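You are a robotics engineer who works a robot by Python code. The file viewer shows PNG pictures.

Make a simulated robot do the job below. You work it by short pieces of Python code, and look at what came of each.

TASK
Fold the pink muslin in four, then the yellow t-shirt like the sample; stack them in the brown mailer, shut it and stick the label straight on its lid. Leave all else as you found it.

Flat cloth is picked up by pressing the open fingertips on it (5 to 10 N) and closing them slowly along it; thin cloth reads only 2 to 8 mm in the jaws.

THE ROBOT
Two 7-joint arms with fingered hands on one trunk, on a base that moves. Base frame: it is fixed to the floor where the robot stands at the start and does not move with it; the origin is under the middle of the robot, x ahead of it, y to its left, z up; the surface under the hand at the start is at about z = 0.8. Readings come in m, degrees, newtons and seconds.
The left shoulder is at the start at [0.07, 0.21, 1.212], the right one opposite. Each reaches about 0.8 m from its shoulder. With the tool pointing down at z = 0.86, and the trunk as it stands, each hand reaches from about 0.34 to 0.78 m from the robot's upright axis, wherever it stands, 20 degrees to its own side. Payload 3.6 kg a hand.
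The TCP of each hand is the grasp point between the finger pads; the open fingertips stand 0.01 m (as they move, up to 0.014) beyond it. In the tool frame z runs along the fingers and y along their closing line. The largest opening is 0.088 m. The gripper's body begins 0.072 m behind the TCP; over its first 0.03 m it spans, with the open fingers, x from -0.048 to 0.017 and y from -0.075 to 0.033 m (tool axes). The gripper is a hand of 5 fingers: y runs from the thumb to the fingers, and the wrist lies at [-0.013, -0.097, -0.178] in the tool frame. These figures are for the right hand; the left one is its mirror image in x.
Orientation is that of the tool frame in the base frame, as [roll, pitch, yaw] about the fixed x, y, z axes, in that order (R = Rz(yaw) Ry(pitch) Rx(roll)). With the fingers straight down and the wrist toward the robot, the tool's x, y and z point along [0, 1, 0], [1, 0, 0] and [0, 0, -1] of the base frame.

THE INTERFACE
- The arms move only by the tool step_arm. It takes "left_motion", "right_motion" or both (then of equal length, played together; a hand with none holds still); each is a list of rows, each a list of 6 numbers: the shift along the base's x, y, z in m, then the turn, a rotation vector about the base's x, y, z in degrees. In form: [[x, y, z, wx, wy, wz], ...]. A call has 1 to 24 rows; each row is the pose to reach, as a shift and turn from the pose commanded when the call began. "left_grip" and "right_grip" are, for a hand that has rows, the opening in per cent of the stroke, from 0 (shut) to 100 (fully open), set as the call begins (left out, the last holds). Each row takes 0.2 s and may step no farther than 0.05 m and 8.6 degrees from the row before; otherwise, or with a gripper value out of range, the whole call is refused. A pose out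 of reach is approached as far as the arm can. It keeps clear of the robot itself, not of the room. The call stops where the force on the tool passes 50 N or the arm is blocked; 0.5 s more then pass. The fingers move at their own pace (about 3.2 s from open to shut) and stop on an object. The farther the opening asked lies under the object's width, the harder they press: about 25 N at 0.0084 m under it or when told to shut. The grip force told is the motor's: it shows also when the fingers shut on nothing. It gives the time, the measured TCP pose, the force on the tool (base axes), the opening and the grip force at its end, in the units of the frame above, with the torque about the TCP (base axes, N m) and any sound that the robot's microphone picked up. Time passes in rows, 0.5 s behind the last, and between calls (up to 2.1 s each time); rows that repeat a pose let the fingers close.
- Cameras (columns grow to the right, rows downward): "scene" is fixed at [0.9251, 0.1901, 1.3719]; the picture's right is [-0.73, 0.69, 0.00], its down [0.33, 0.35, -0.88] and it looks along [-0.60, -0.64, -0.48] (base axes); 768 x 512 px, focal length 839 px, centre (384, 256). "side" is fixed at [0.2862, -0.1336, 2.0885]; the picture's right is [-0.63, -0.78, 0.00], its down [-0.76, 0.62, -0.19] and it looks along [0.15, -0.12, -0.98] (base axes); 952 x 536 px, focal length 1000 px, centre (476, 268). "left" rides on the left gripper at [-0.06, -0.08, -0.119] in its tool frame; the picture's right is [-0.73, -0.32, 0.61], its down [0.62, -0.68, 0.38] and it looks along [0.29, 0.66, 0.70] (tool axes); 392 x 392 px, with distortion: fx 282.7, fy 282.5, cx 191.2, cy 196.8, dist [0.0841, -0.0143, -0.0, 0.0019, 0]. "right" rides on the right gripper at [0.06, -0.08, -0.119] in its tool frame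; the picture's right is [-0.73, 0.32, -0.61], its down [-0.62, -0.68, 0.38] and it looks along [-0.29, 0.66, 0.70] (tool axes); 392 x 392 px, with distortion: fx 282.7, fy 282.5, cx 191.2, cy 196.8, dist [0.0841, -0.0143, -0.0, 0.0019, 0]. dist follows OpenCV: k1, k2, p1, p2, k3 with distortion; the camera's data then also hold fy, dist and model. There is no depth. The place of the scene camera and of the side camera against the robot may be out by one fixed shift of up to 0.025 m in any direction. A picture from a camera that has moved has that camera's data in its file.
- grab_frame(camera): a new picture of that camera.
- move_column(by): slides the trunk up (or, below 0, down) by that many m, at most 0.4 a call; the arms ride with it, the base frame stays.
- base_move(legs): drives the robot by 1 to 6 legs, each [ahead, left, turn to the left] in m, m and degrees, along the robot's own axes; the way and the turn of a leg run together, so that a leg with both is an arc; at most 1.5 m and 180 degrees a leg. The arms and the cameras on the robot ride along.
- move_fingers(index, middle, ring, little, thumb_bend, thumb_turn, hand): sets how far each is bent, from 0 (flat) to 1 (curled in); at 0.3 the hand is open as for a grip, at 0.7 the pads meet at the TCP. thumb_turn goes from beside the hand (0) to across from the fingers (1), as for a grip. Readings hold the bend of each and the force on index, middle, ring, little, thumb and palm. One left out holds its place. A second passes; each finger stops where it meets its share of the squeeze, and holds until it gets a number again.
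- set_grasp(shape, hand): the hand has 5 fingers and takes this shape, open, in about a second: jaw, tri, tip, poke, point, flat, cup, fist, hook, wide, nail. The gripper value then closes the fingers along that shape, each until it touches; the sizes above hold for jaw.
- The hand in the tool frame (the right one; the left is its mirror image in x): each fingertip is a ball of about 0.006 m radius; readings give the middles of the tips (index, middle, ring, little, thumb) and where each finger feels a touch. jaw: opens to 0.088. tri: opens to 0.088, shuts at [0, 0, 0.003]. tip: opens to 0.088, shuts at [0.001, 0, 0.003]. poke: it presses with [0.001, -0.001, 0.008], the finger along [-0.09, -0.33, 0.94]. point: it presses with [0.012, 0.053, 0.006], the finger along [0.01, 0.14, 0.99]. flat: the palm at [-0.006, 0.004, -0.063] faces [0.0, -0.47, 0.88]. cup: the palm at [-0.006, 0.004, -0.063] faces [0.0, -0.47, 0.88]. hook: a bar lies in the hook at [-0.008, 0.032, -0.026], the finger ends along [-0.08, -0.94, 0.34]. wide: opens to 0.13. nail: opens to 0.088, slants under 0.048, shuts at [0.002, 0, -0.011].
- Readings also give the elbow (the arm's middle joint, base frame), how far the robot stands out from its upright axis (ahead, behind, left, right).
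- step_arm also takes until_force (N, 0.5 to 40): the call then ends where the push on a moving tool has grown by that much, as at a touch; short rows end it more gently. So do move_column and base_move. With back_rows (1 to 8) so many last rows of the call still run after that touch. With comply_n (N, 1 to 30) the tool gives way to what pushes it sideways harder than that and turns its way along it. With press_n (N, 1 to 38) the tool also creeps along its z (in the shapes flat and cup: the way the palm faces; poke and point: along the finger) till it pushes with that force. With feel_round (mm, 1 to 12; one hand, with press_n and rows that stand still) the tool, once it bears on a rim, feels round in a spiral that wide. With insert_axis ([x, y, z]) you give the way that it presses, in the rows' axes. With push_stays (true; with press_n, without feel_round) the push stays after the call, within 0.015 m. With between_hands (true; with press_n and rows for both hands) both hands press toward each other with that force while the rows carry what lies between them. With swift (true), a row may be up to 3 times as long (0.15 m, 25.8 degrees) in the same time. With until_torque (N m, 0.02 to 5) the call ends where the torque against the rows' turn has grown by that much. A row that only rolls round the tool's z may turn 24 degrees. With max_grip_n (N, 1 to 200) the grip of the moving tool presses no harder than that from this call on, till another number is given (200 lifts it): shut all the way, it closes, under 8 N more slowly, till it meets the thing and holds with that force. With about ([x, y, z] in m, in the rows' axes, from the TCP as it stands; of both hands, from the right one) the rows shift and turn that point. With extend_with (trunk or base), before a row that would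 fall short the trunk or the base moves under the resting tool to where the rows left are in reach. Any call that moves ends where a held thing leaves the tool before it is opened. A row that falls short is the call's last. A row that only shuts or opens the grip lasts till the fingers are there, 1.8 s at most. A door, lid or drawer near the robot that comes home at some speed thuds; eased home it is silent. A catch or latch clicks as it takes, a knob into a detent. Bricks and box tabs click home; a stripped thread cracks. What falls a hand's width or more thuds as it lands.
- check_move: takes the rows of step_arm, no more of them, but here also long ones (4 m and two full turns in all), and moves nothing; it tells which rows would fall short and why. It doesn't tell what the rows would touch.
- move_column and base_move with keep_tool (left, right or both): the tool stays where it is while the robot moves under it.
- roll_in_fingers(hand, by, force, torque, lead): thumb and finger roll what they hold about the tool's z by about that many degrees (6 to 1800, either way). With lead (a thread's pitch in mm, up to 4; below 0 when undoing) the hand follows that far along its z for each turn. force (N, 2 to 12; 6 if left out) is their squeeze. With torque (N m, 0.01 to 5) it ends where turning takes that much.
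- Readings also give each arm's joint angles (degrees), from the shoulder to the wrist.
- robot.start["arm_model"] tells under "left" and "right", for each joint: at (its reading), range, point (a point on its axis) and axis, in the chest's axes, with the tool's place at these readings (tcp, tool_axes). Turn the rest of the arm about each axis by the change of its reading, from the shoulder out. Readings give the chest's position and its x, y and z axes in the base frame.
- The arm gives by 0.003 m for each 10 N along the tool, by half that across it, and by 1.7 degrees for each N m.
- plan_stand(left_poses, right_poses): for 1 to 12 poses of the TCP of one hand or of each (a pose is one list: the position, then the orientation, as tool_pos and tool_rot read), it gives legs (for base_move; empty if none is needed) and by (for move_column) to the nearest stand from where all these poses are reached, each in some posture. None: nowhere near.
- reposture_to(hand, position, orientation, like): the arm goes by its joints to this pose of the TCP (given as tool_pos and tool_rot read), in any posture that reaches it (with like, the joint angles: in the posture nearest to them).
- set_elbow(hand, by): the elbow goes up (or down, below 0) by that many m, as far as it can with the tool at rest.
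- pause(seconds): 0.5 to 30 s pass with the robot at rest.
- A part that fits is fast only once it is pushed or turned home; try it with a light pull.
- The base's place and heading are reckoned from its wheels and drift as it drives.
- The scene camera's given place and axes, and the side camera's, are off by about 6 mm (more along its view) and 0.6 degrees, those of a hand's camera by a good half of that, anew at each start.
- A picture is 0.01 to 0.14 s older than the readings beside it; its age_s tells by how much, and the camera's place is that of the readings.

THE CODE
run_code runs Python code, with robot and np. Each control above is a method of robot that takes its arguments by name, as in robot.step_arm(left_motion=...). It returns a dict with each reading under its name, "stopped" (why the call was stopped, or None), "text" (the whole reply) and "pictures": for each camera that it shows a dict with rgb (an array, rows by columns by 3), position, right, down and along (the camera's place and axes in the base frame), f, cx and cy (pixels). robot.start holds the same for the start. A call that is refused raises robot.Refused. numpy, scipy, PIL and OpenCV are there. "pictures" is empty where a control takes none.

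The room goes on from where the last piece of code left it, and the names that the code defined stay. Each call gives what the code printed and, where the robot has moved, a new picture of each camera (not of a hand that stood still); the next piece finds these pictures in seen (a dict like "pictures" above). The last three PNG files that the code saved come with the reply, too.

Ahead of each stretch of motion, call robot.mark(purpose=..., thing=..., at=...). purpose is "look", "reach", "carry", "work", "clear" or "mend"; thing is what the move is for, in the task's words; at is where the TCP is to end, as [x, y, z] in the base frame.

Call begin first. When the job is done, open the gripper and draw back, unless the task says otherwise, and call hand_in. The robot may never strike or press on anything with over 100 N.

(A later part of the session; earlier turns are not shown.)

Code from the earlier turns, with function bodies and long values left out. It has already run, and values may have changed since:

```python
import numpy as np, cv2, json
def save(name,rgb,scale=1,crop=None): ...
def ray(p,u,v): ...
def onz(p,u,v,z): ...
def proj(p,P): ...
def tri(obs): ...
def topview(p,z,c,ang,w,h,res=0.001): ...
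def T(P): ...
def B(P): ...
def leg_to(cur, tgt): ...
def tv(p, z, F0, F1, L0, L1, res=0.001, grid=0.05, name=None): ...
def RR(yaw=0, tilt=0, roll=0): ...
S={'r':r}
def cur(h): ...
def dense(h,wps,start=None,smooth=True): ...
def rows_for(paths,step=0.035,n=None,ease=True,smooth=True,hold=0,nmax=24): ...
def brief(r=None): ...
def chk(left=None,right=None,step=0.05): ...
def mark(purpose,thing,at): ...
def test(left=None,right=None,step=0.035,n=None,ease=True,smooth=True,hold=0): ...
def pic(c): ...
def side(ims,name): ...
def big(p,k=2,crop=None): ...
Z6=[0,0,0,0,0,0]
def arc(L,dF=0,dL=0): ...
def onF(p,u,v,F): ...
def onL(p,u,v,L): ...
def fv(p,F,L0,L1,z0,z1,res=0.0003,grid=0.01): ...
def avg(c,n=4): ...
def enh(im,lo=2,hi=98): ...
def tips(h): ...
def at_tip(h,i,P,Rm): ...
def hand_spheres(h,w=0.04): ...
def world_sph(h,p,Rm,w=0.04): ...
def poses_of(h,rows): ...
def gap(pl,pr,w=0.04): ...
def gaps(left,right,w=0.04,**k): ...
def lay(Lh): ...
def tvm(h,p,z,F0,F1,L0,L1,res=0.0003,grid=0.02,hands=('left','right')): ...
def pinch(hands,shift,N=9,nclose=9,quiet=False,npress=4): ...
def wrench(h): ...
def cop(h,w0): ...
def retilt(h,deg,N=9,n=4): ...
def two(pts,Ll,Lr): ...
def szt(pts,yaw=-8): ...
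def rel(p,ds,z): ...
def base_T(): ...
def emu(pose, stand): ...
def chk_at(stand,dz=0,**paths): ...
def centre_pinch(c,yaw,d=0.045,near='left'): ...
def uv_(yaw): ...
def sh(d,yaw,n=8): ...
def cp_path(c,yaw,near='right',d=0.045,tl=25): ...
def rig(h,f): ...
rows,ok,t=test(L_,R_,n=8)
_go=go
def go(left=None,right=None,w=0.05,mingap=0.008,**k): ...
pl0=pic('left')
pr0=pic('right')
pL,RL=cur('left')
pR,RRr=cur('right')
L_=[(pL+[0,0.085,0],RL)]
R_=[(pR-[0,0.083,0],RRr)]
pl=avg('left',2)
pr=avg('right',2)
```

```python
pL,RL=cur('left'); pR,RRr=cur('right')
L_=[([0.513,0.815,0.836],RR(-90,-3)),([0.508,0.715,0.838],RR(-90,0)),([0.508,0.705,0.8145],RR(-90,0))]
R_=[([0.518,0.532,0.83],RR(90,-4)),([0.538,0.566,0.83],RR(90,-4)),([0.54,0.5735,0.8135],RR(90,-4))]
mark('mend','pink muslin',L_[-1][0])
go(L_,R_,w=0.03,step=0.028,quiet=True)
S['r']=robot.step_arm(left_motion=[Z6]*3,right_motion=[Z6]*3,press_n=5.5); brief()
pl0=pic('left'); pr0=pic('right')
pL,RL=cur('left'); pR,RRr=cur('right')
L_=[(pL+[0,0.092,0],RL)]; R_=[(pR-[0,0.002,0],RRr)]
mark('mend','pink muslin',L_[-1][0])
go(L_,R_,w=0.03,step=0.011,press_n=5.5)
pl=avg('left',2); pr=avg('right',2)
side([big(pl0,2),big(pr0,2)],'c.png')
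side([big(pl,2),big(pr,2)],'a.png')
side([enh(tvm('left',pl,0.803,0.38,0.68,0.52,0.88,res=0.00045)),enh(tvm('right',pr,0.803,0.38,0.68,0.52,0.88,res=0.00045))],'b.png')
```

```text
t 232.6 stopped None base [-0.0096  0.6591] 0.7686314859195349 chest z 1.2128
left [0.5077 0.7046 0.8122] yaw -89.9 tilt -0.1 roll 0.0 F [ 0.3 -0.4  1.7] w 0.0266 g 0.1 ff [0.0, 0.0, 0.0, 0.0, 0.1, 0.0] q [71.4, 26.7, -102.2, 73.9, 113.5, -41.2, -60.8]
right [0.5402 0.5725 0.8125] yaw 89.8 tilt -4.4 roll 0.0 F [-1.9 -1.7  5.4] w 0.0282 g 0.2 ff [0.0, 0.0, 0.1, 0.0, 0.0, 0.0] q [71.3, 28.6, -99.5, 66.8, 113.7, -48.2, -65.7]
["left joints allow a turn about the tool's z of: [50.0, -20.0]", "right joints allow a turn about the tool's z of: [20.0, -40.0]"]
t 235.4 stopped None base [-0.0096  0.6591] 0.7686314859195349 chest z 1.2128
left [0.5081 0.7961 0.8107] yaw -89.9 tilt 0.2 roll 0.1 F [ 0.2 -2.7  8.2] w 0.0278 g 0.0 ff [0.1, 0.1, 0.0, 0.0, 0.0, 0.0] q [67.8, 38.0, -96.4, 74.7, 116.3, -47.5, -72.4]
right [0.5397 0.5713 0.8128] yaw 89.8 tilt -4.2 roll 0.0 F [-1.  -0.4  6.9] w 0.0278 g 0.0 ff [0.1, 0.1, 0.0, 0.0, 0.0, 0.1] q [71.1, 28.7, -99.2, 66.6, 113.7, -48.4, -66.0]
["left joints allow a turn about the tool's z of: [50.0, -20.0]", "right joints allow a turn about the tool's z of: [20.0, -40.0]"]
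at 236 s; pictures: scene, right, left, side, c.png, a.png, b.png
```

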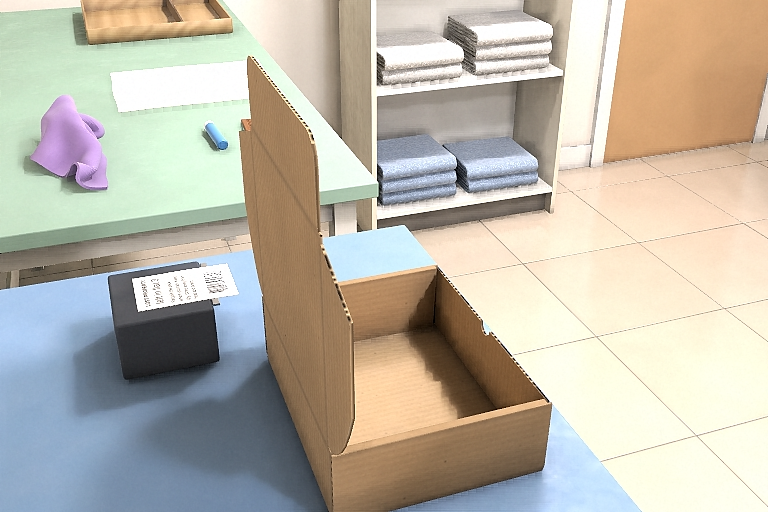

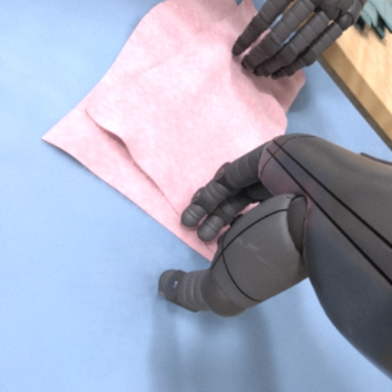

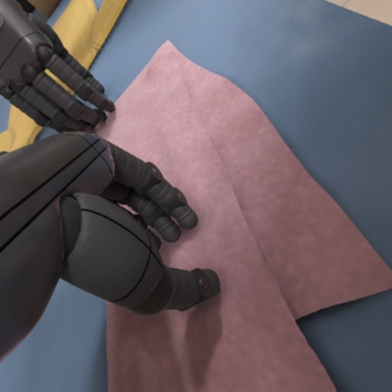

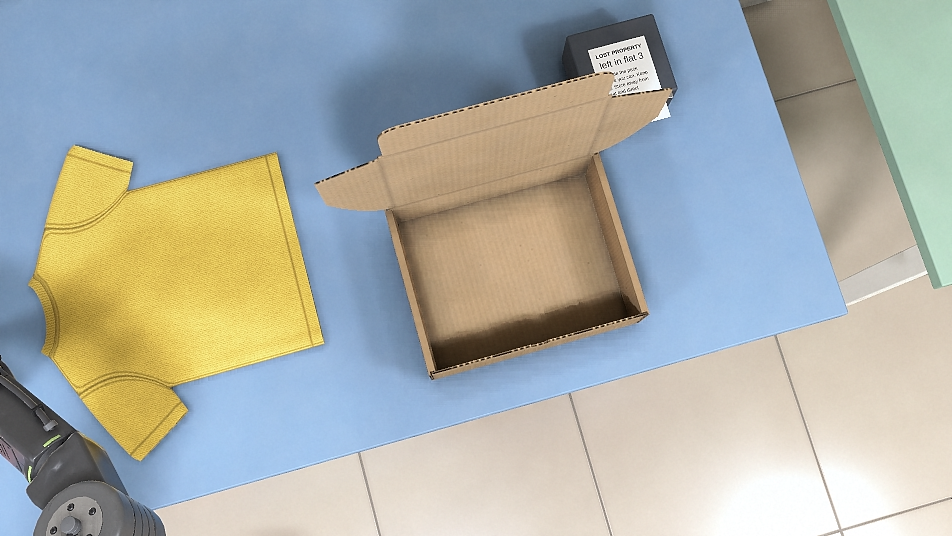

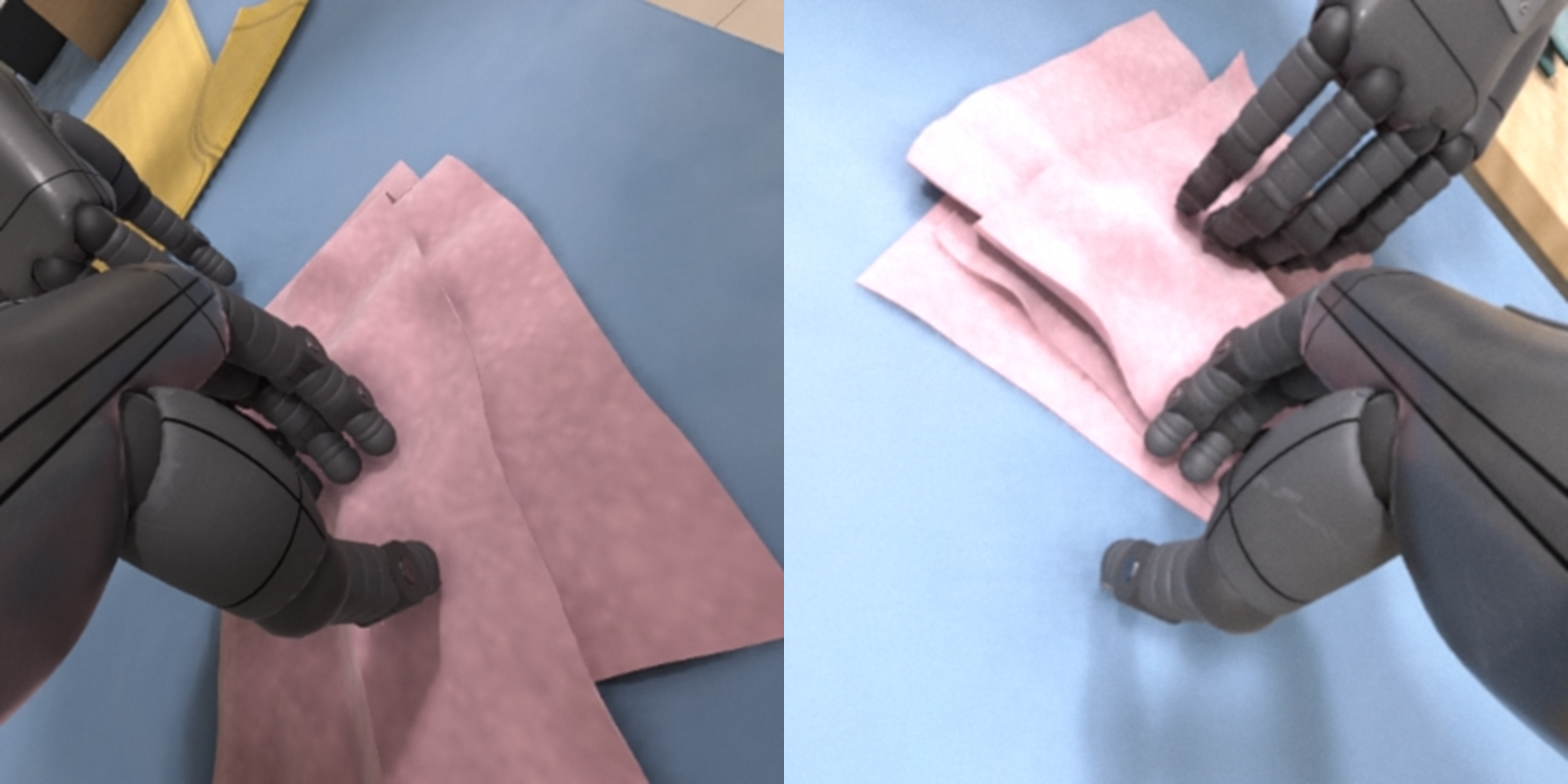

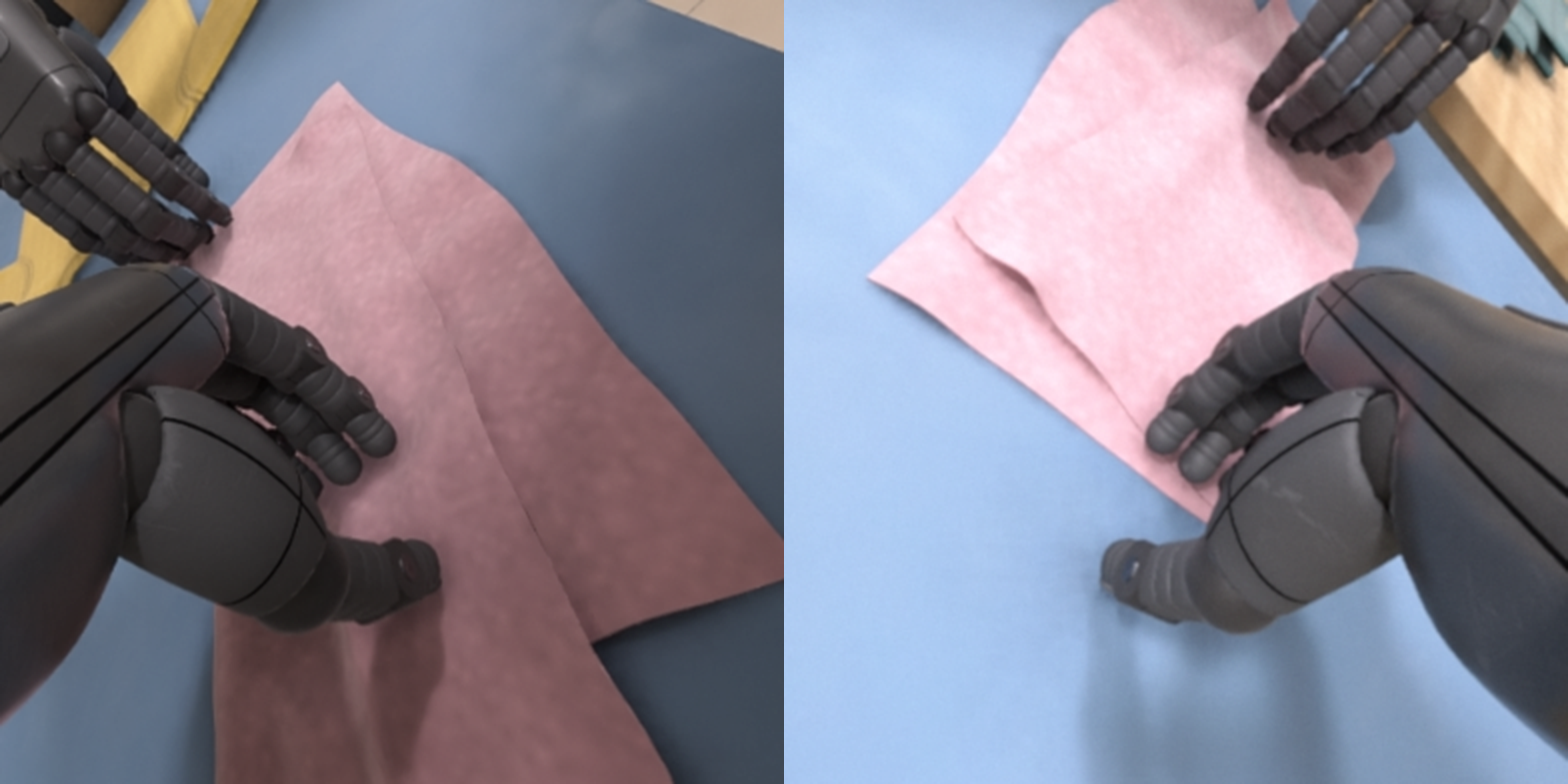

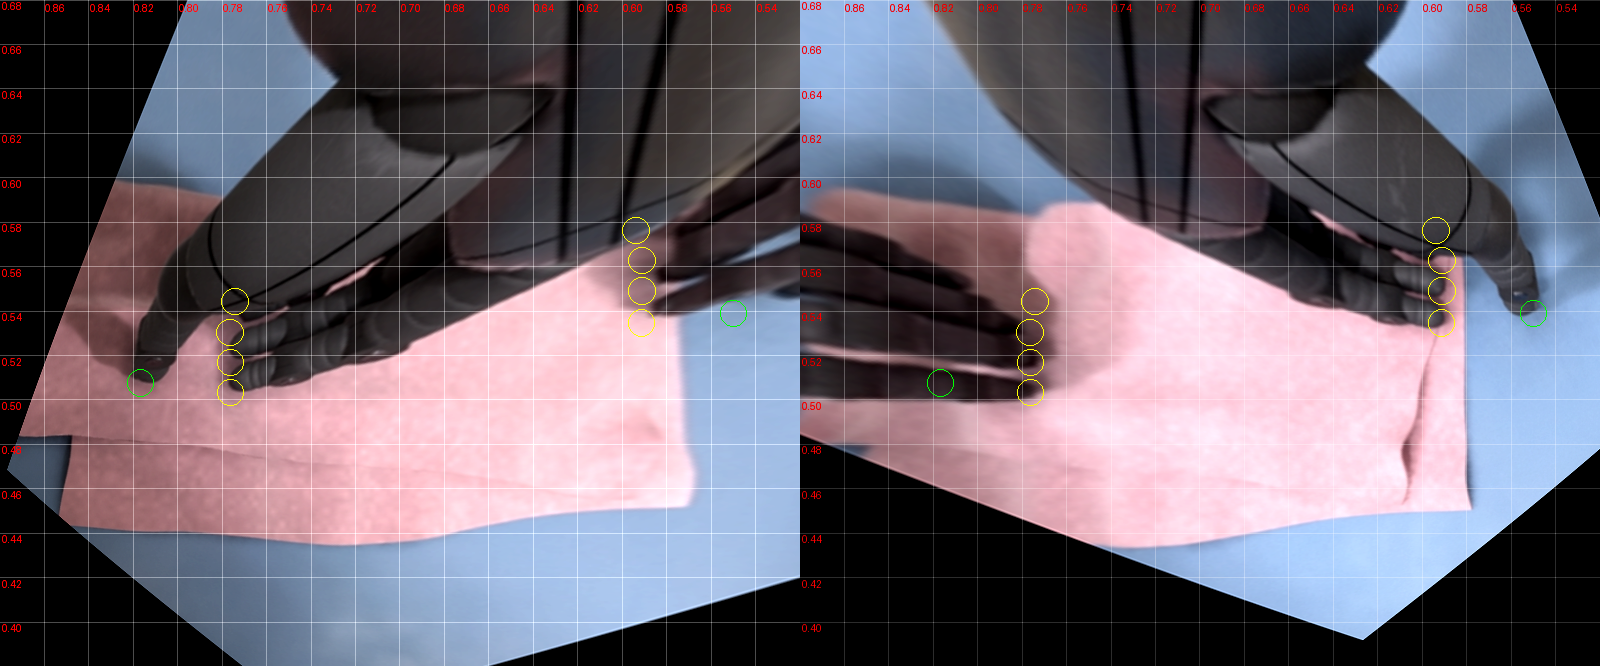

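```python
pL,RL=cur('left'); pR,RRr=cur('right')
L_=[([pL[0],pL[1],0.832],RR(-90,0)),([0.456,0.73,0.835],RR(-90,0.5)),([0.453,0.72,0.8125],RR(-90,0.6))]
R_=[([pR[0],pR[1],0.832],RR(90,-4)),([0.488,0.606,0.835],RR(90,-4)),([0.485,0.612,0.8135],RR(90,-4))]
mark('mend','pink muslin',L_[-1][0])
go(L_,R_,w=0.045,step=0.025,quiet=True,left_grip=50,ease=False)
S['r']=robot.step_arm(left_motion=[Z6]*3,right_motion=[Z6]*3,press_n=5); brief()
pl0=pic('left'); pr0=pic('right')
pL,RL=cur('left'); pR,RRr=cur('right')
L_=[(pL+[0,0.0005,0],RL)]; R_=[(pR-[0.003,0.03,0],RRr)]
go(L_,R_,w=0.045,step=0.008,press_n=5)
pl=avg('left',2); pr=avg('right',2)
side([big(pl0,2),big(pr0,2)],'c.png')
side([big(pl,2),big(pr,2)],'a.png')
side([enh(tvm('left',pl,0.803,0.38,0.68,0.52,0.88,res=0.00045)),enh(tvm('right',pr,0.803,0.38,0.68,0.52,0.88,res=0.00045))],'b.png')
```

```text
t 238.8 stopped None base [-0.0096  0.659 ] 0.7686314859195349 chest z 1.2131
left [0.4529 0.721  0.8104] yaw -89.9 tilt 0.3 roll 0.0 F [ 0.6 -0.5  4. ] w 0.0438 g 0.0 ff [0.1, 0.1, 0.0, 0.1, 0.0, 0.0] q [70.1, 35.6, -103.4, 90.0, 103.2, -36.6, -50.8]
right [0.4849 0.6113 0.8116] yaw 90.1 tilt -4.0 roll 0.0 F [-0.7 -1.7  4.9] w 0.0294 g 0.0 ff [0.1, 0.0, 0.0, 0.0, 0.0, 0.1] q [73.3, 30.6, -105.4, 82.7, 104.9, -39.6, -50.0]
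["left joints allow a turn about the tool's z of: [110.0, -10.0]", "right joints allow a turn about the tool's z of: [10.0, -60.0]"]
t 240.4 stopped None base [-0.0096  0.6591] 0.7686314859195349 chest z 1.2131
left [0.453  0.7206 0.8107] yaw -89.9 tilt 0.5 roll 0.1 F [ 1.3 -2.2  4.2] w 0.0445 g 0.1 ff [0.1, 0.1, 0.1, 0.0, 0.0, 0.1] q [70.0, 35.7, -103.2, 90.0, 103.3, -36.5, -51.0]
right [0.4823 0.5818 0.8123] yaw 90.2 tilt -4.0 roll 0.0 F [-1.4  0.7  3.3] w 0.0282 g 0.1 ff [0.1, 0.1, 0.1, 0.1, 0.0, 0.0] q [72.6, 35.3, -104.2, 84.7, 105.6, -40.7, -53.3]
["left joints allow a turn about the tool's z of: [110.0, -10.0]", "right joints allow a turn about the tool's z of: [10.0, -70.0]"]
at 241 s; pictures: scene, right, left, side, c.png, a.png, b.png
```

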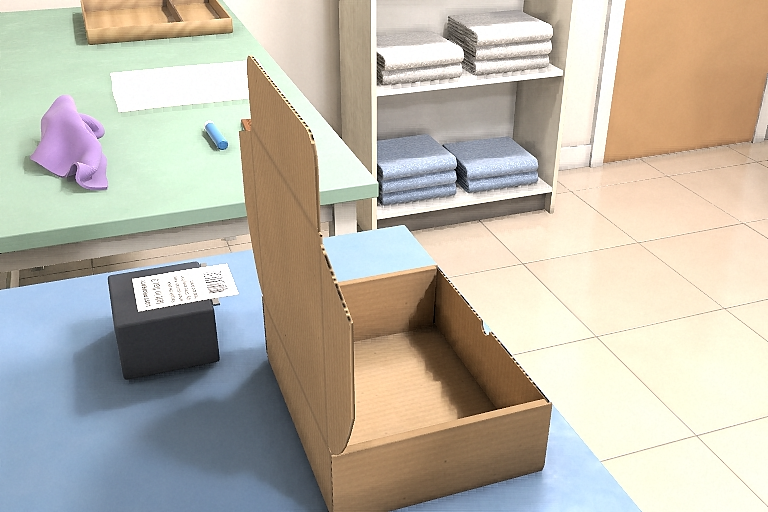

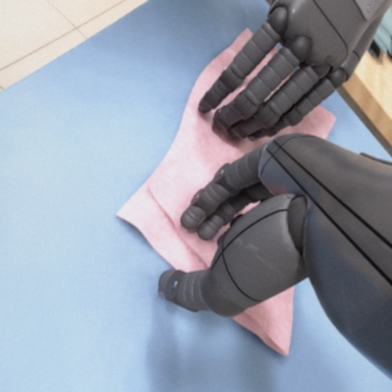

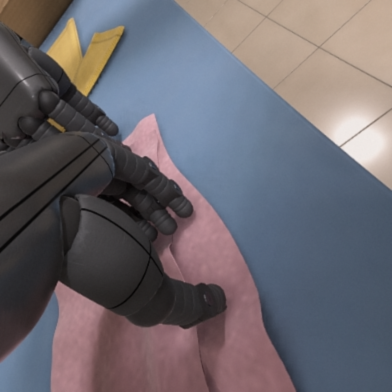

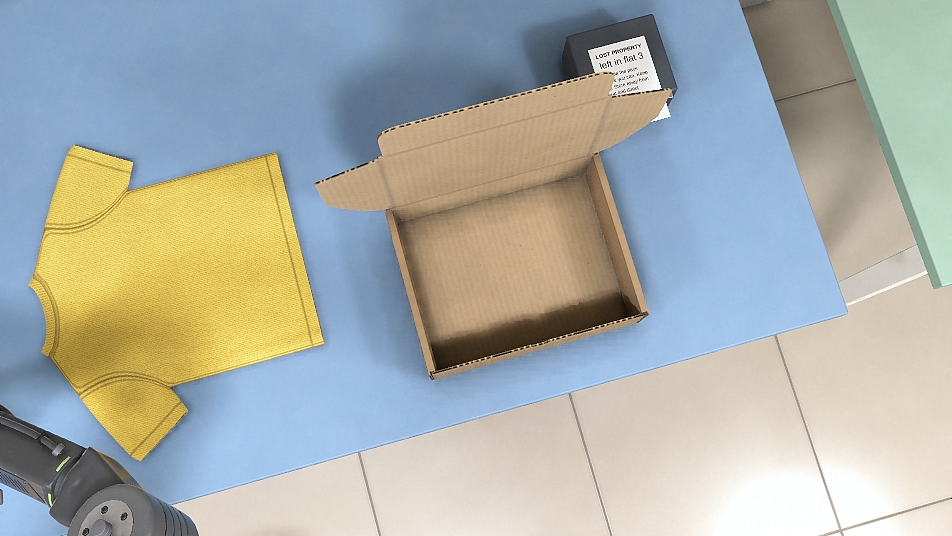

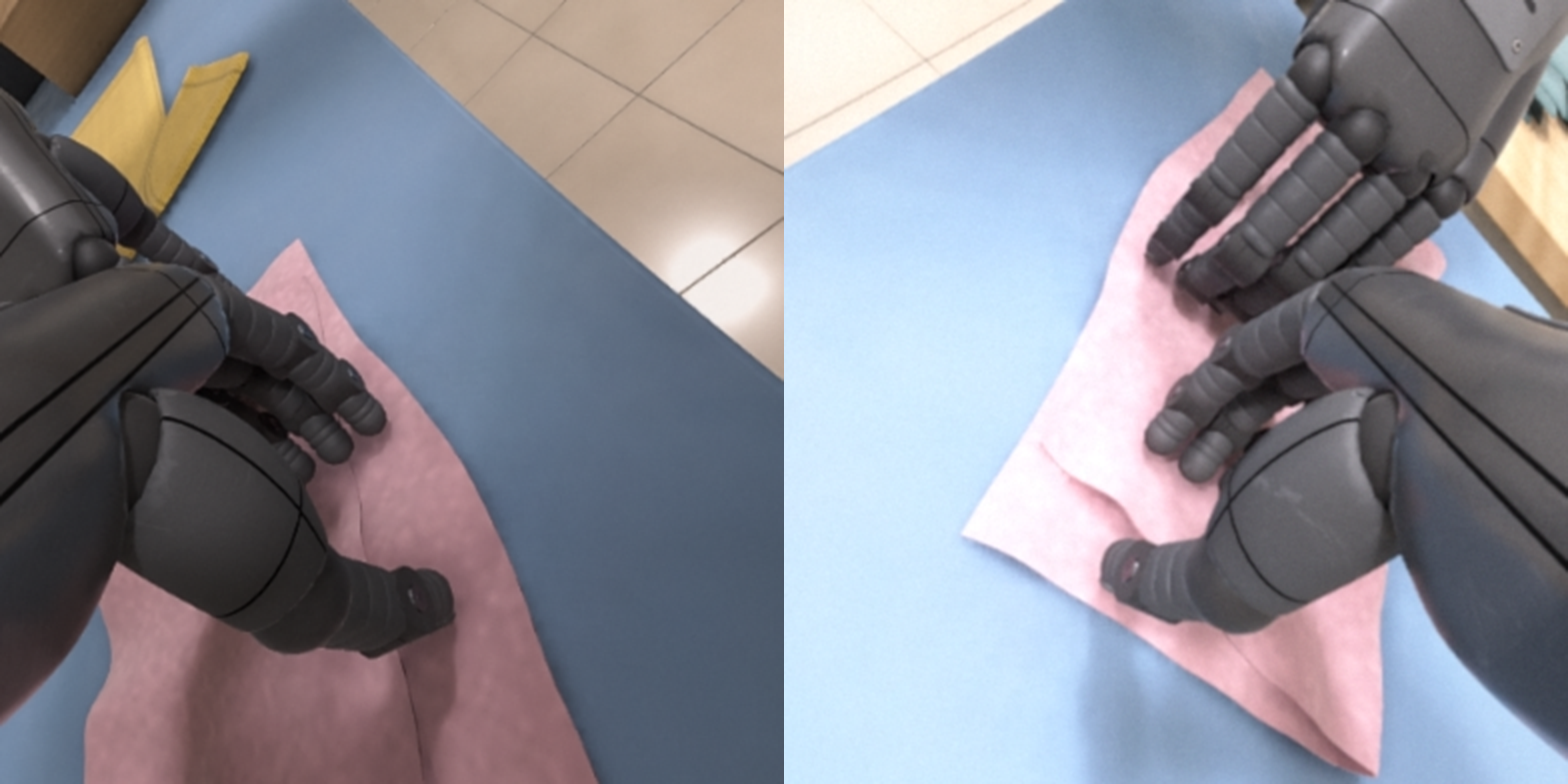

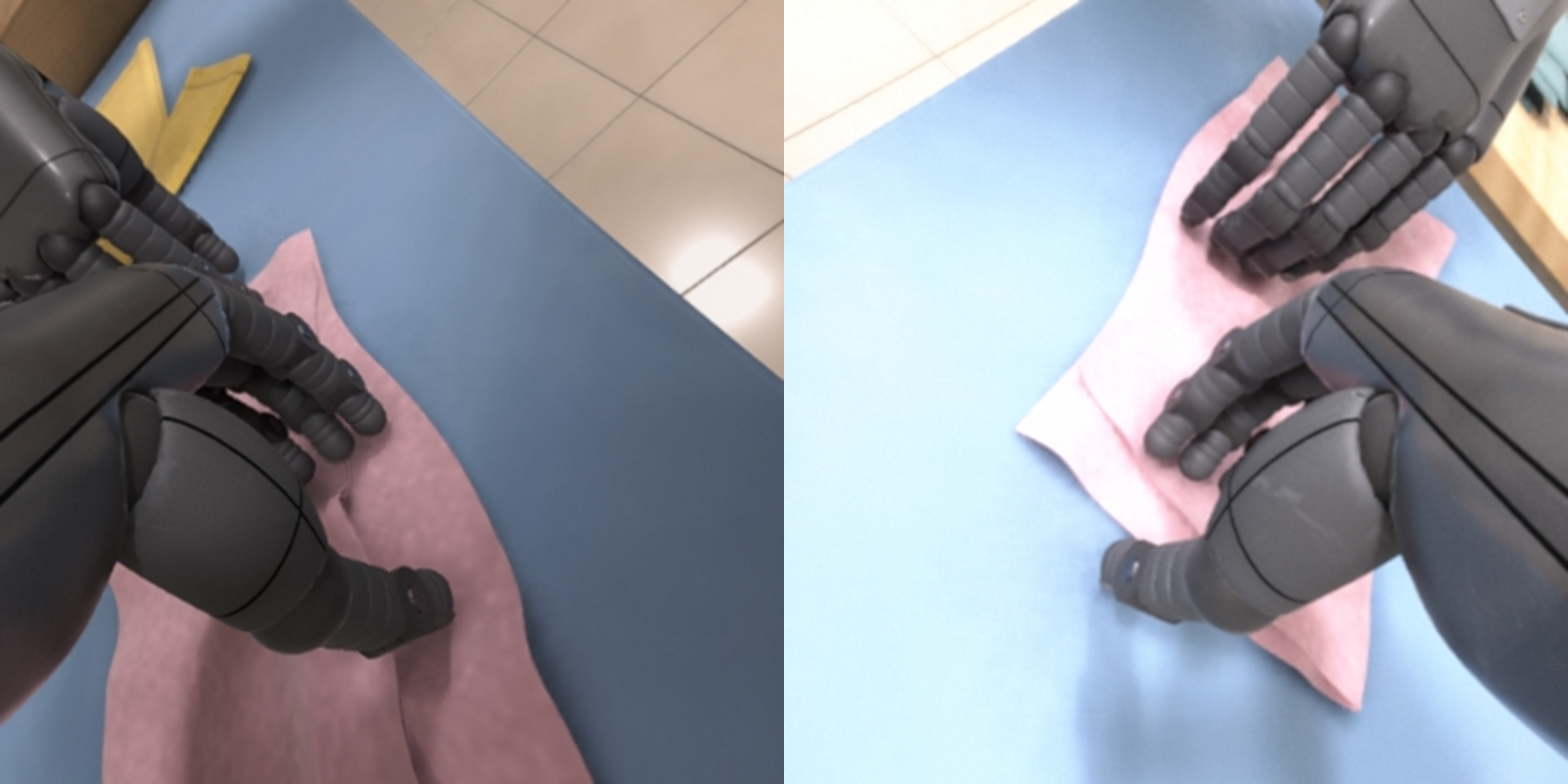

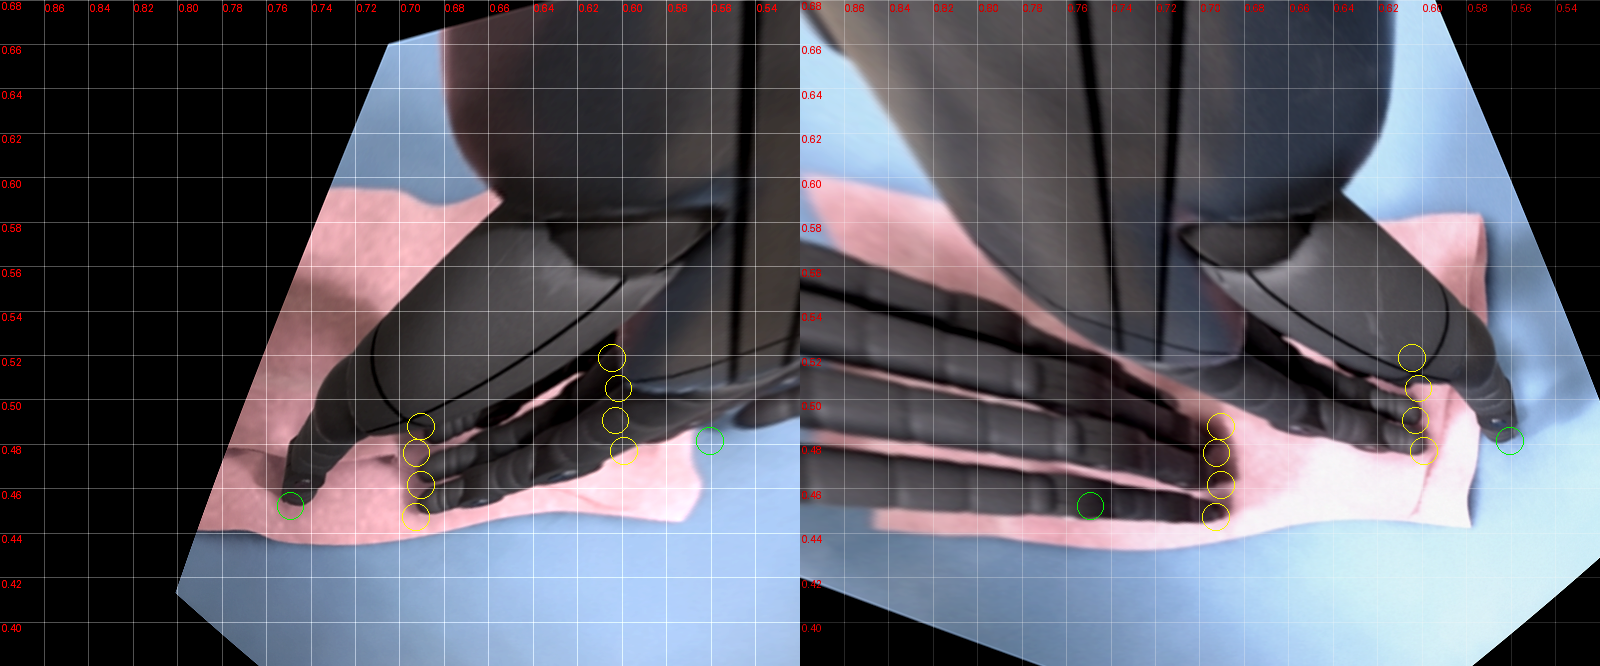

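```python
pL,RL=cur('left'); pR,RRr=cur('right')
R_=[([pR[0],pR[1],0.832],RR(90,-3)),([0.555,0.63,0.84],RR(90,0)),([0.567,0.712,0.836],RR(90,0.6)),([0.567,0.721,0.8135],RR(90,0.6))]
L_=[(pL,RL)]*4
rows,ok,t=test(None,R_,0.035); print(ok,t,[gap((pL,RL),b_,0.045)[0] for b_ in poses_of('right',rows['right_motion'])])
mark('reach','pink muslin',R_[-1][0])
go(None,R_,step=0.035,right_grip=50,quiet=True)
S['r']=robot.step_arm(left_motion=[Z6]*3,right_motion=[Z6]*3,press_n=6); brief()
pl0=pic('left'); pr0=pic('right')
side([big(pl0,2),big(pr0,2)],'c.png')
```

```text
True ['every row is in reach'] [0.052, 0.049, 0.043, 0.048, 0.048, 0.05, 0.047, 0.048]
t 244.3 stopped None base [-0.0096  0.6591] 0.7686314859195349 chest z 1.2134
left [0.453  0.7214 0.8101] yaw -89.9 tilt 0.3 roll 0.0 F [ 0.2 -0.2  4.8] w 0.0438 g 0.1 ff [0.0, 0.0, 0.0, 0.0, 0.0, 0.0] q [70.0, 35.5, -103.2, 89.8, 103.2, -36.6, -50.9]
right [0.5674 0.7208 0.8104] yaw 90.1 tilt 0.2 roll 0.1 F [-1.2 -0.3  4.5] w 0.0442 g 0.1 ff [0.0, 0.0, 0.0, 0.1, 0.0, 0.0] q [67.5, 1.6, -93.2, 37.1, 116.3, -51.0, -70.5]
["left joints allow a turn about the tool's z of: [90.0, -10.0]", "right joints allow a turn about the tool's z of: [20.0, 0.0]"]
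at 244 s; pictures: scene, right, side, c.png
```

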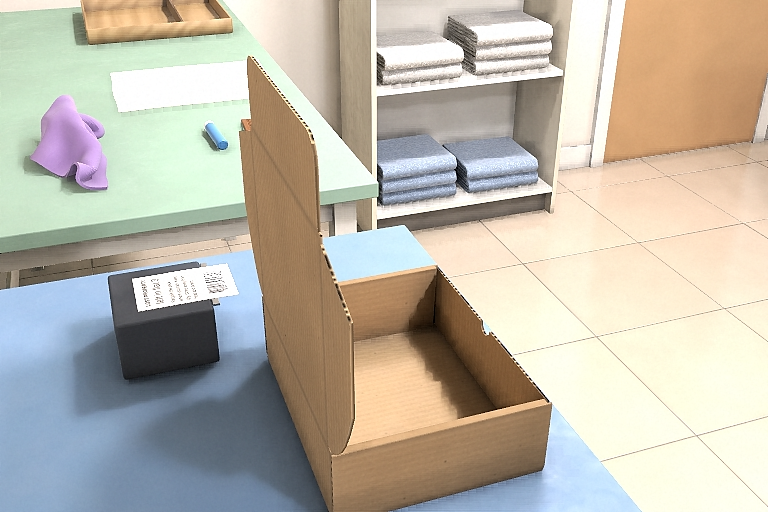

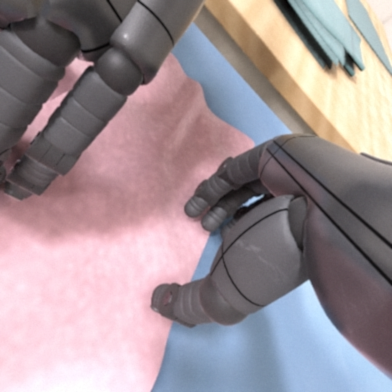

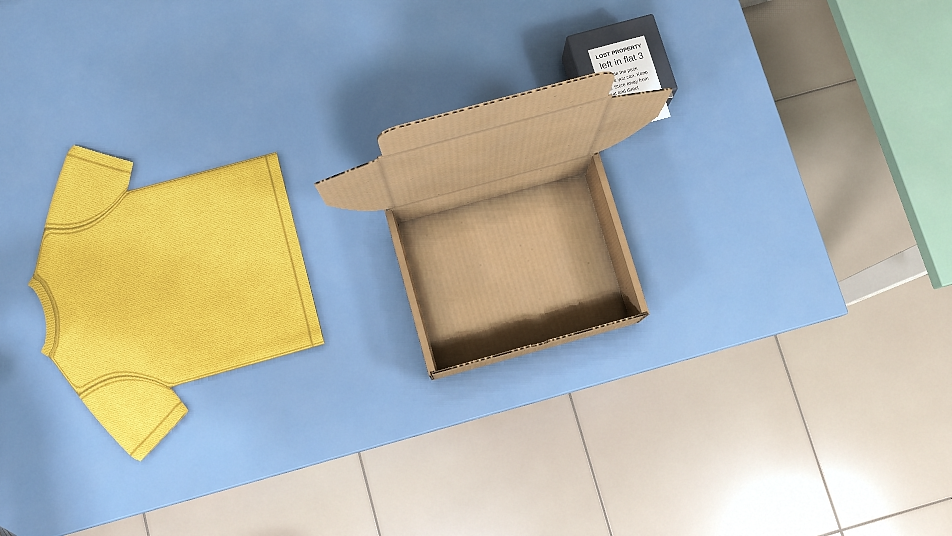

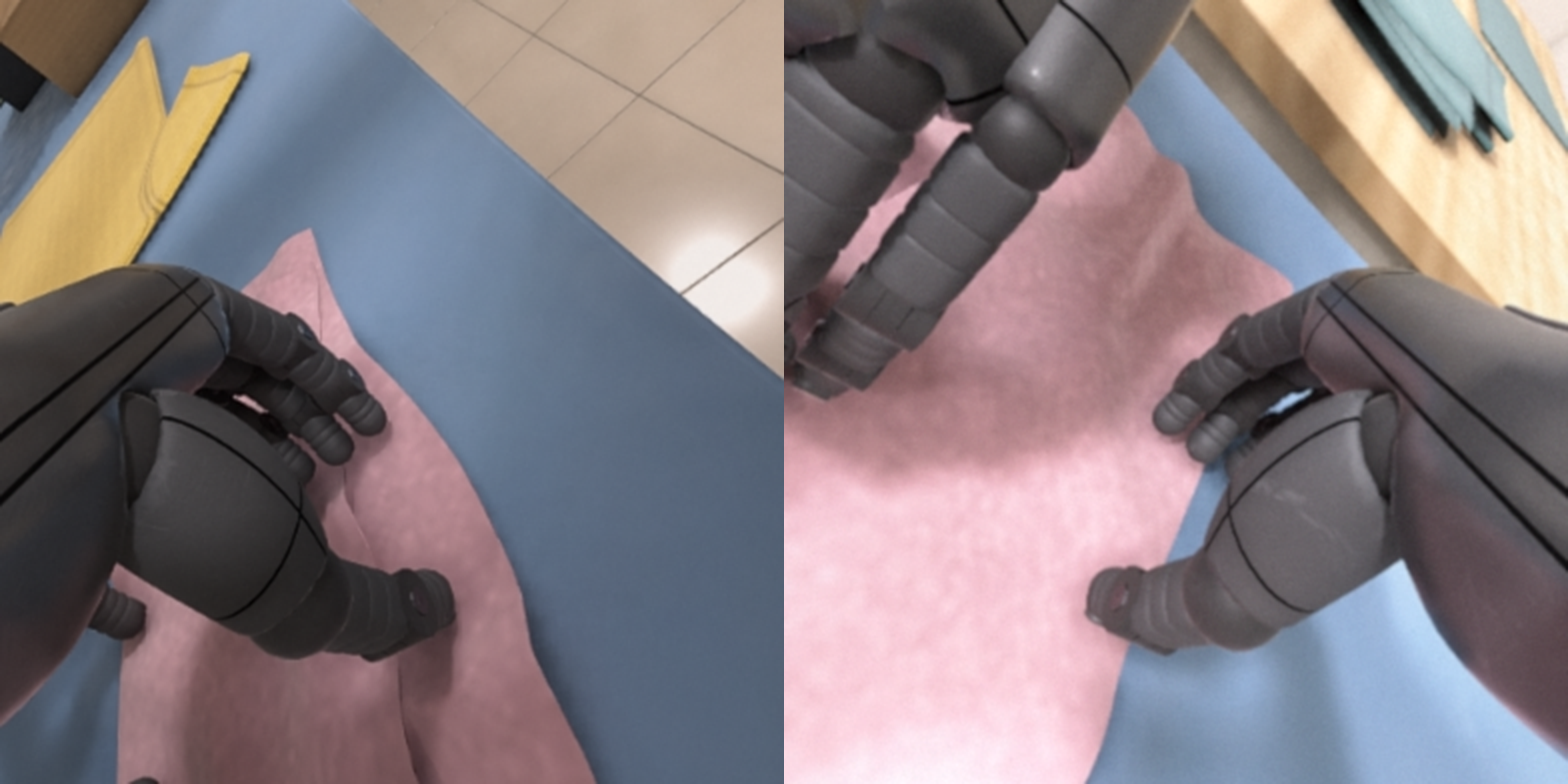

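```python
mark('work','pink muslin',[0.453,0.721,0.865])
S['r']=robot.step_arm(left_motion=[Z6]*8,right_motion=[Z6]*8,left_grip=0,right_grip=0,press_n=6); brief()
pL,RL=cur('left'); pR,RRr=cur('right')
go([([pL[0],pL[1],0.862],RR(-90,0))],[([pR[0],pR[1],0.862],RR(90,0))],w=0.0,step=0.02)
pl=avg('left',2); pr=avg('right',2)
side([big(pl,2),big(pr,2)],'a.png')
```

```text
t 247.6 stopped stopped in row 3 (left hand): the force on the tool passed its limit at 75 N (the readings are from after the stop); the commanded pose is now the measured one base [-0.0096  0.6591] 0.7686314859195349 chest z 1.2132
left [0.4543 0.722  0.8122] yaw -89.9 tilt 0.3 roll 0.0 F [  0.9 -16.6  12.2] w 0.0 g 25.0 ff [0.0, 0.1, 0.0, 0.0, 0.1, 0.0] q [70.2, 35.7, -103.1, 90.0, 103.2, -36.9, -50.7]
right [0.5671 0.7211 0.8109] yaw 90.1 tilt 0.1 roll 0.1 F [-4.   9.4  4. ] w 0.0 g 24.6 ff [0.0, 0.0, 0.0, 0.1, 0.1, 0.1] q [67.6, 1.9, -93.2, 37.8, 115.9, -50.9, -69.9]
["left joints allow a turn about the tool's z of: [90.0, -10.0]", "right joints allow a turn about the tool's z of: [20.0, -10.0]", 'stops so far: 1, the hardest at 75 N', 'stopped in row 3 (left hand): the force on the tool passed its limit at 75 N (the readings are from after the stop); the commanded pose is now the measured one']
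t 249.0 stopped stopped in row 1 (left hand): the force on the tool passed its limit at 67 N (the readings are from after the stop); the commanded pose is now the measured one base [-0.0096  0.6591] 0.7686314859195349 chest z 1.2133
left [0.4527 0.7238 0.8131] yaw -89.8 tilt 0.2 roll 0.1 F [ 2.2 10.  -2.5] w 0.0 g 25.3 ff [0.0, 0.0, 0.0, 0.0, 0.0, 0.0] q [70.4, 36.2, -103.3, 90.8, 102.7, -36.7, -50.2]
right [0.568  0.721  0.8112] yaw 90.0 tilt 0.1 roll 0.1 F [-0.9 -0.8  1.1] w 0.0 g 25.3 ff [0.0, 0.0, 0.1, 0.0, 0.0, 0.0] q [67.5, 1.7, -92.9, 37.4, 115.7, -51.2, -70.0]
["left joints allow a turn about the tool's z of: [90.0, -10.0]", "right joints allow a turn about the tool's z of: [20.0, -10.0]", 'stops so far: 2, the hardest at 75 N', 'stopped in row 1 (left hand): the force on the tool passed its limit at 67 N (the readings are from after the stop); the commanded pose is now the measured one']
at 249 s; hardest force stop 75 N; pictures: scene, right, left, side, a.png
```

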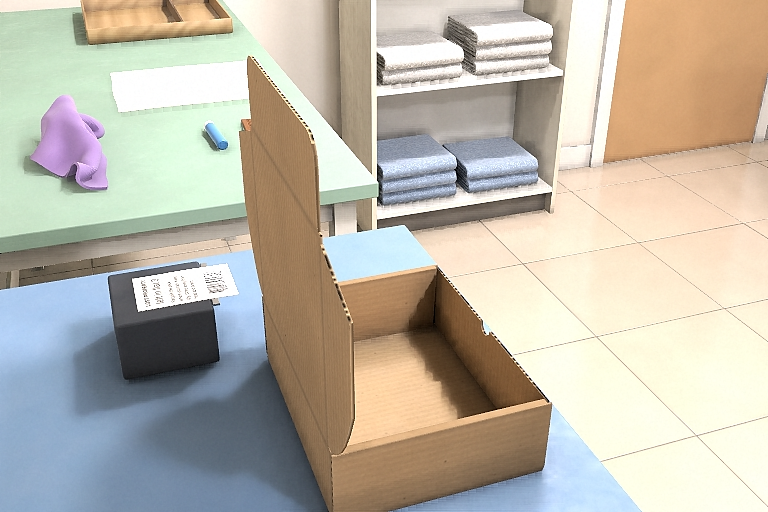

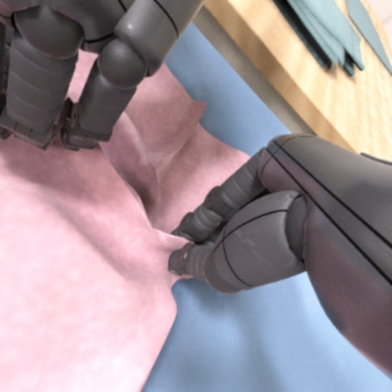

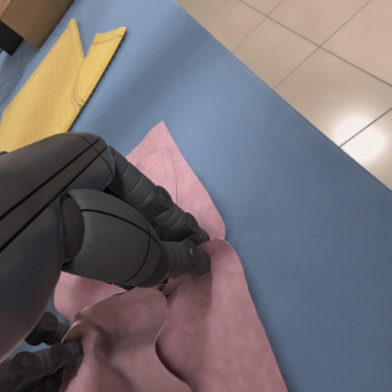

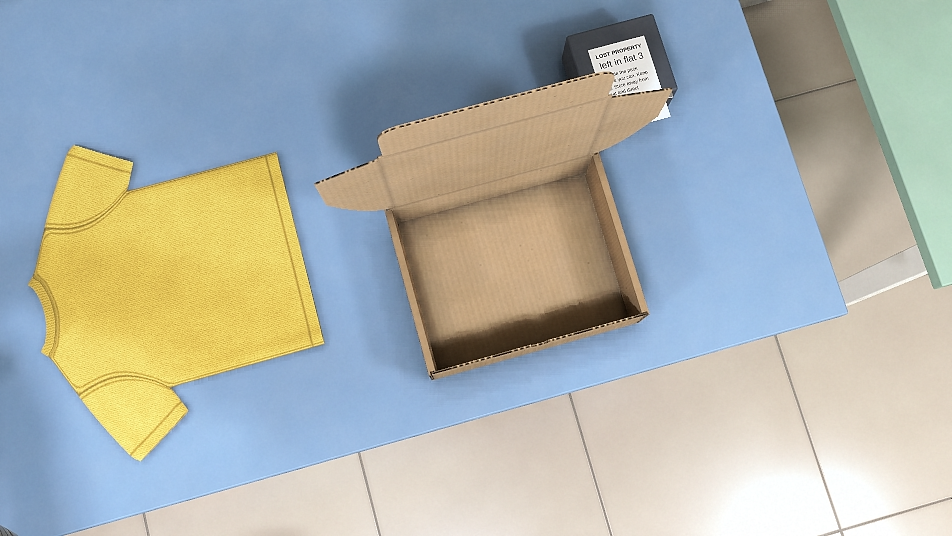

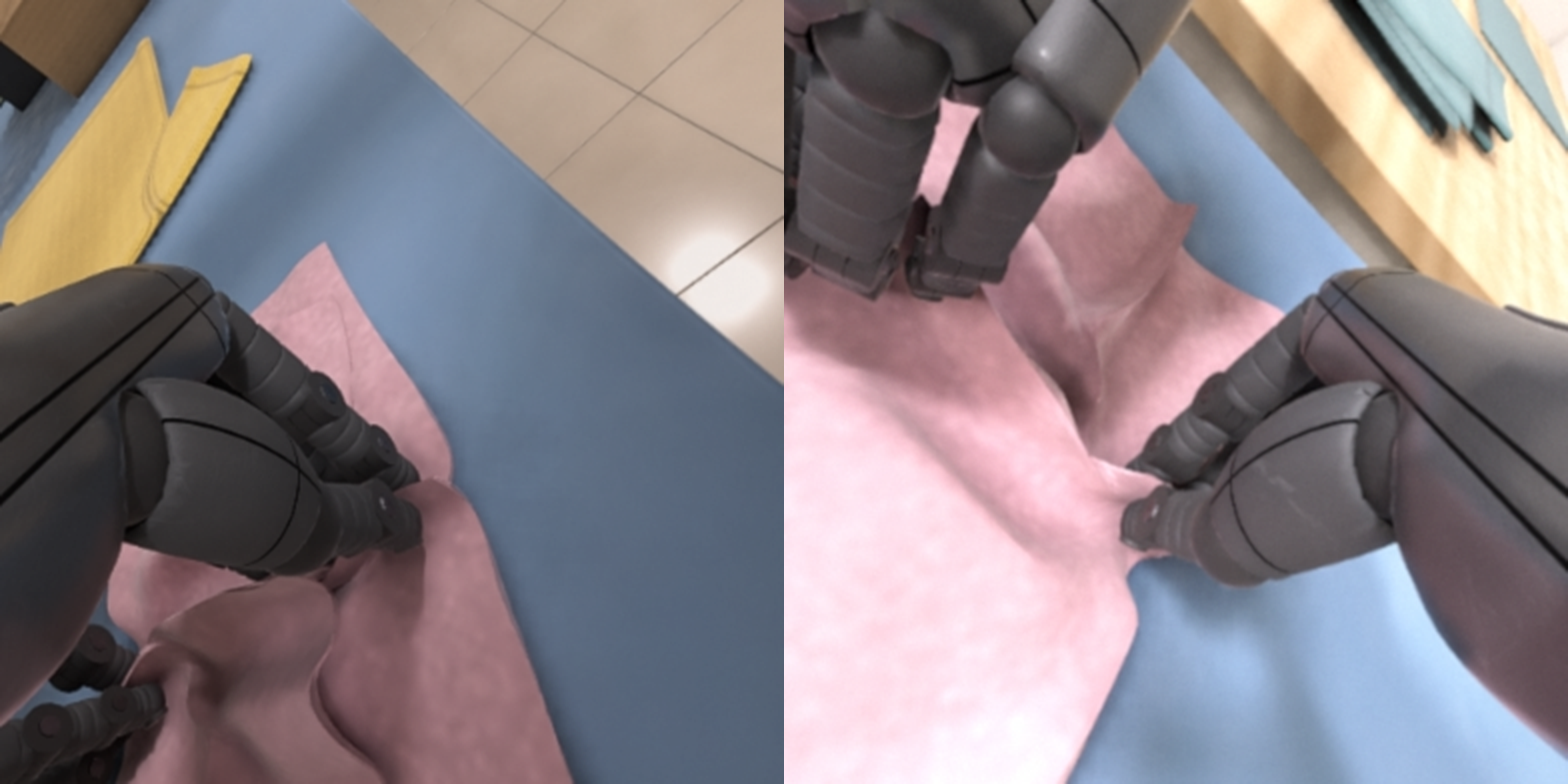

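```python
for i in range(3):
    S['r']=robot.pause(seconds=0.5); r=S['r']
    print(r['time'],np.round(T(r['left_ft_force']),1),np.round(T(r['left_wrist_torque']),2),np.round(T(r['right_ft_force']),1),r['left_bend'],r['left_finger forces'])
print(r['text'])
print(tips('left')); print(tips('right'))
pl=avg('left',3); pr=avg('right',3)
side([enh(big(pl,4,(30,190,290,392))),enh(big(pr,4,(30,60,250,300)))],'d.png')
```

```text
249.8 [-0.  -1.   2.4] [ 0.23 -0.03  0.  ] [-1.  -0.8  1.4] [0.69, 0.71, 0.72, 0.72, 0.7, 1.0] [0.0, 0.0, 0.0, 0.0, 0.0, 0.1]
250.3 [-0.1 -1.   2.4] [ 0.23 -0.03  0.01] [-0.9 -1.   1.4] [0.69, 0.71, 0.72, 0.72, 0.7, 1.0] [0.0, 0.0, 0.1, 0.0, 0.1, 0.0]
250.8 [-0.  -1.2  2.5] [ 0.26 -0.02  0.  ] [-1.  -1.2  1.5] [0.69, 0.71, 0.72, 0.72, 0.7, 1.0] [0.0, 0.0, 0.0, 0.1, 0.0, 0.0]
time: 250.8
left_tool_pos: [0.7029, 0.4838, 0.8131]
left_tool_rot: [179.8, -0.1, -23.3]
left_ft_force: [-0.5, -1.1, 2.5]
left_mean force: [-0.5, -0.93, 2.36]
left_wrist_torque: [0.23, -0.12, 0.0]
left_gripper_width: 0.0
left_grasp_force: 25.5
left_shape: jaw
left_bend: [0.69, 0.71, 0.72, 0.72, 0.7, 1.0]
left_finger forces: [0.0, 0.0, 0.0, 0.1, 0.0, 0.0]
left_fingertips: [[-0.0059, 0.0026, 0.0037], [0.0103, 0.0004, 0.0037], [0.024, -0.0011, 0.0011], [0.0353, 0.0005, -0.0097], [0.0, -0.0062, 0.0042]]
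left_joint angles: [70.4, 36.0, -103.2, 90.6, 102.7, -36.7, -50.2]
left_elbow: [0.69, 0.827, 1.118]
right_tool_pos: [0.8074, 0.4366, 0.8111]
right_tool_rot: [179.9, -0.1, 156.6]
right_ft_force: [-1.4, -0.7, 1.5]
right_mean force: [-1.3, -0.47, 1.39]
right_wrist_torque: [0.05, -0.12, -0.05]
right_gripper_width: 0.0
right_grasp_force: 25.2
right_shape: jaw
right_bend: [0.69, 0.71, 0.72, 0.72, 0.7, 1.0]
right_finger forces: [0.0, 0.1, 0.1, 0.0, 0.0, 0.0]
right_fingertips: [[0.0057, 0.0022, 0.0036], [-0.0112, 0.0026, 0.0033], [-0.0226, -0.0023, 0.0006], [-0.0357, 0.0003, -0.0097], [0.0003, -0.0078, 0.0029]]
right_joint angles: [67.5, 1.7, -92.9, 37.4, 115.7, -51.1, -70.0]
right_elbow: [0.508, 0.297, 1.095]
trunk travel left (down, up): [-0.749, 0.191]
robot x, y, heading: [0.2526, 0.6088, -22.6]
stands out: [0.64, 0.27, 0.44, 0.27]
chest position: [0.259, 0.6088, 1.2133]
chest axes: [[0.9225, -0.3859, -0.0032], [0.3859, 0.9225, -0.0006], [0.0032, -0.0007, 1.0]]
stops so far: 2, the hardest at 75 N
[[0.4475 0.7203 0.8094]
 [0.4637 0.7225 0.8094]
 [0.4773 0.724  0.812 ]
 [0.4886 0.7225 0.8229]
 [0.4533 0.7291 0.8089]]
[[0.5623 0.7232 0.8075]
 [0.5792 0.7236 0.8078]
 [0.5906 0.7187 0.8105]
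 [0.6037 0.7213 0.8207]
 [0.5677 0.7132 0.8082]]
at 251 s; pictures: scene, side, d.png
```

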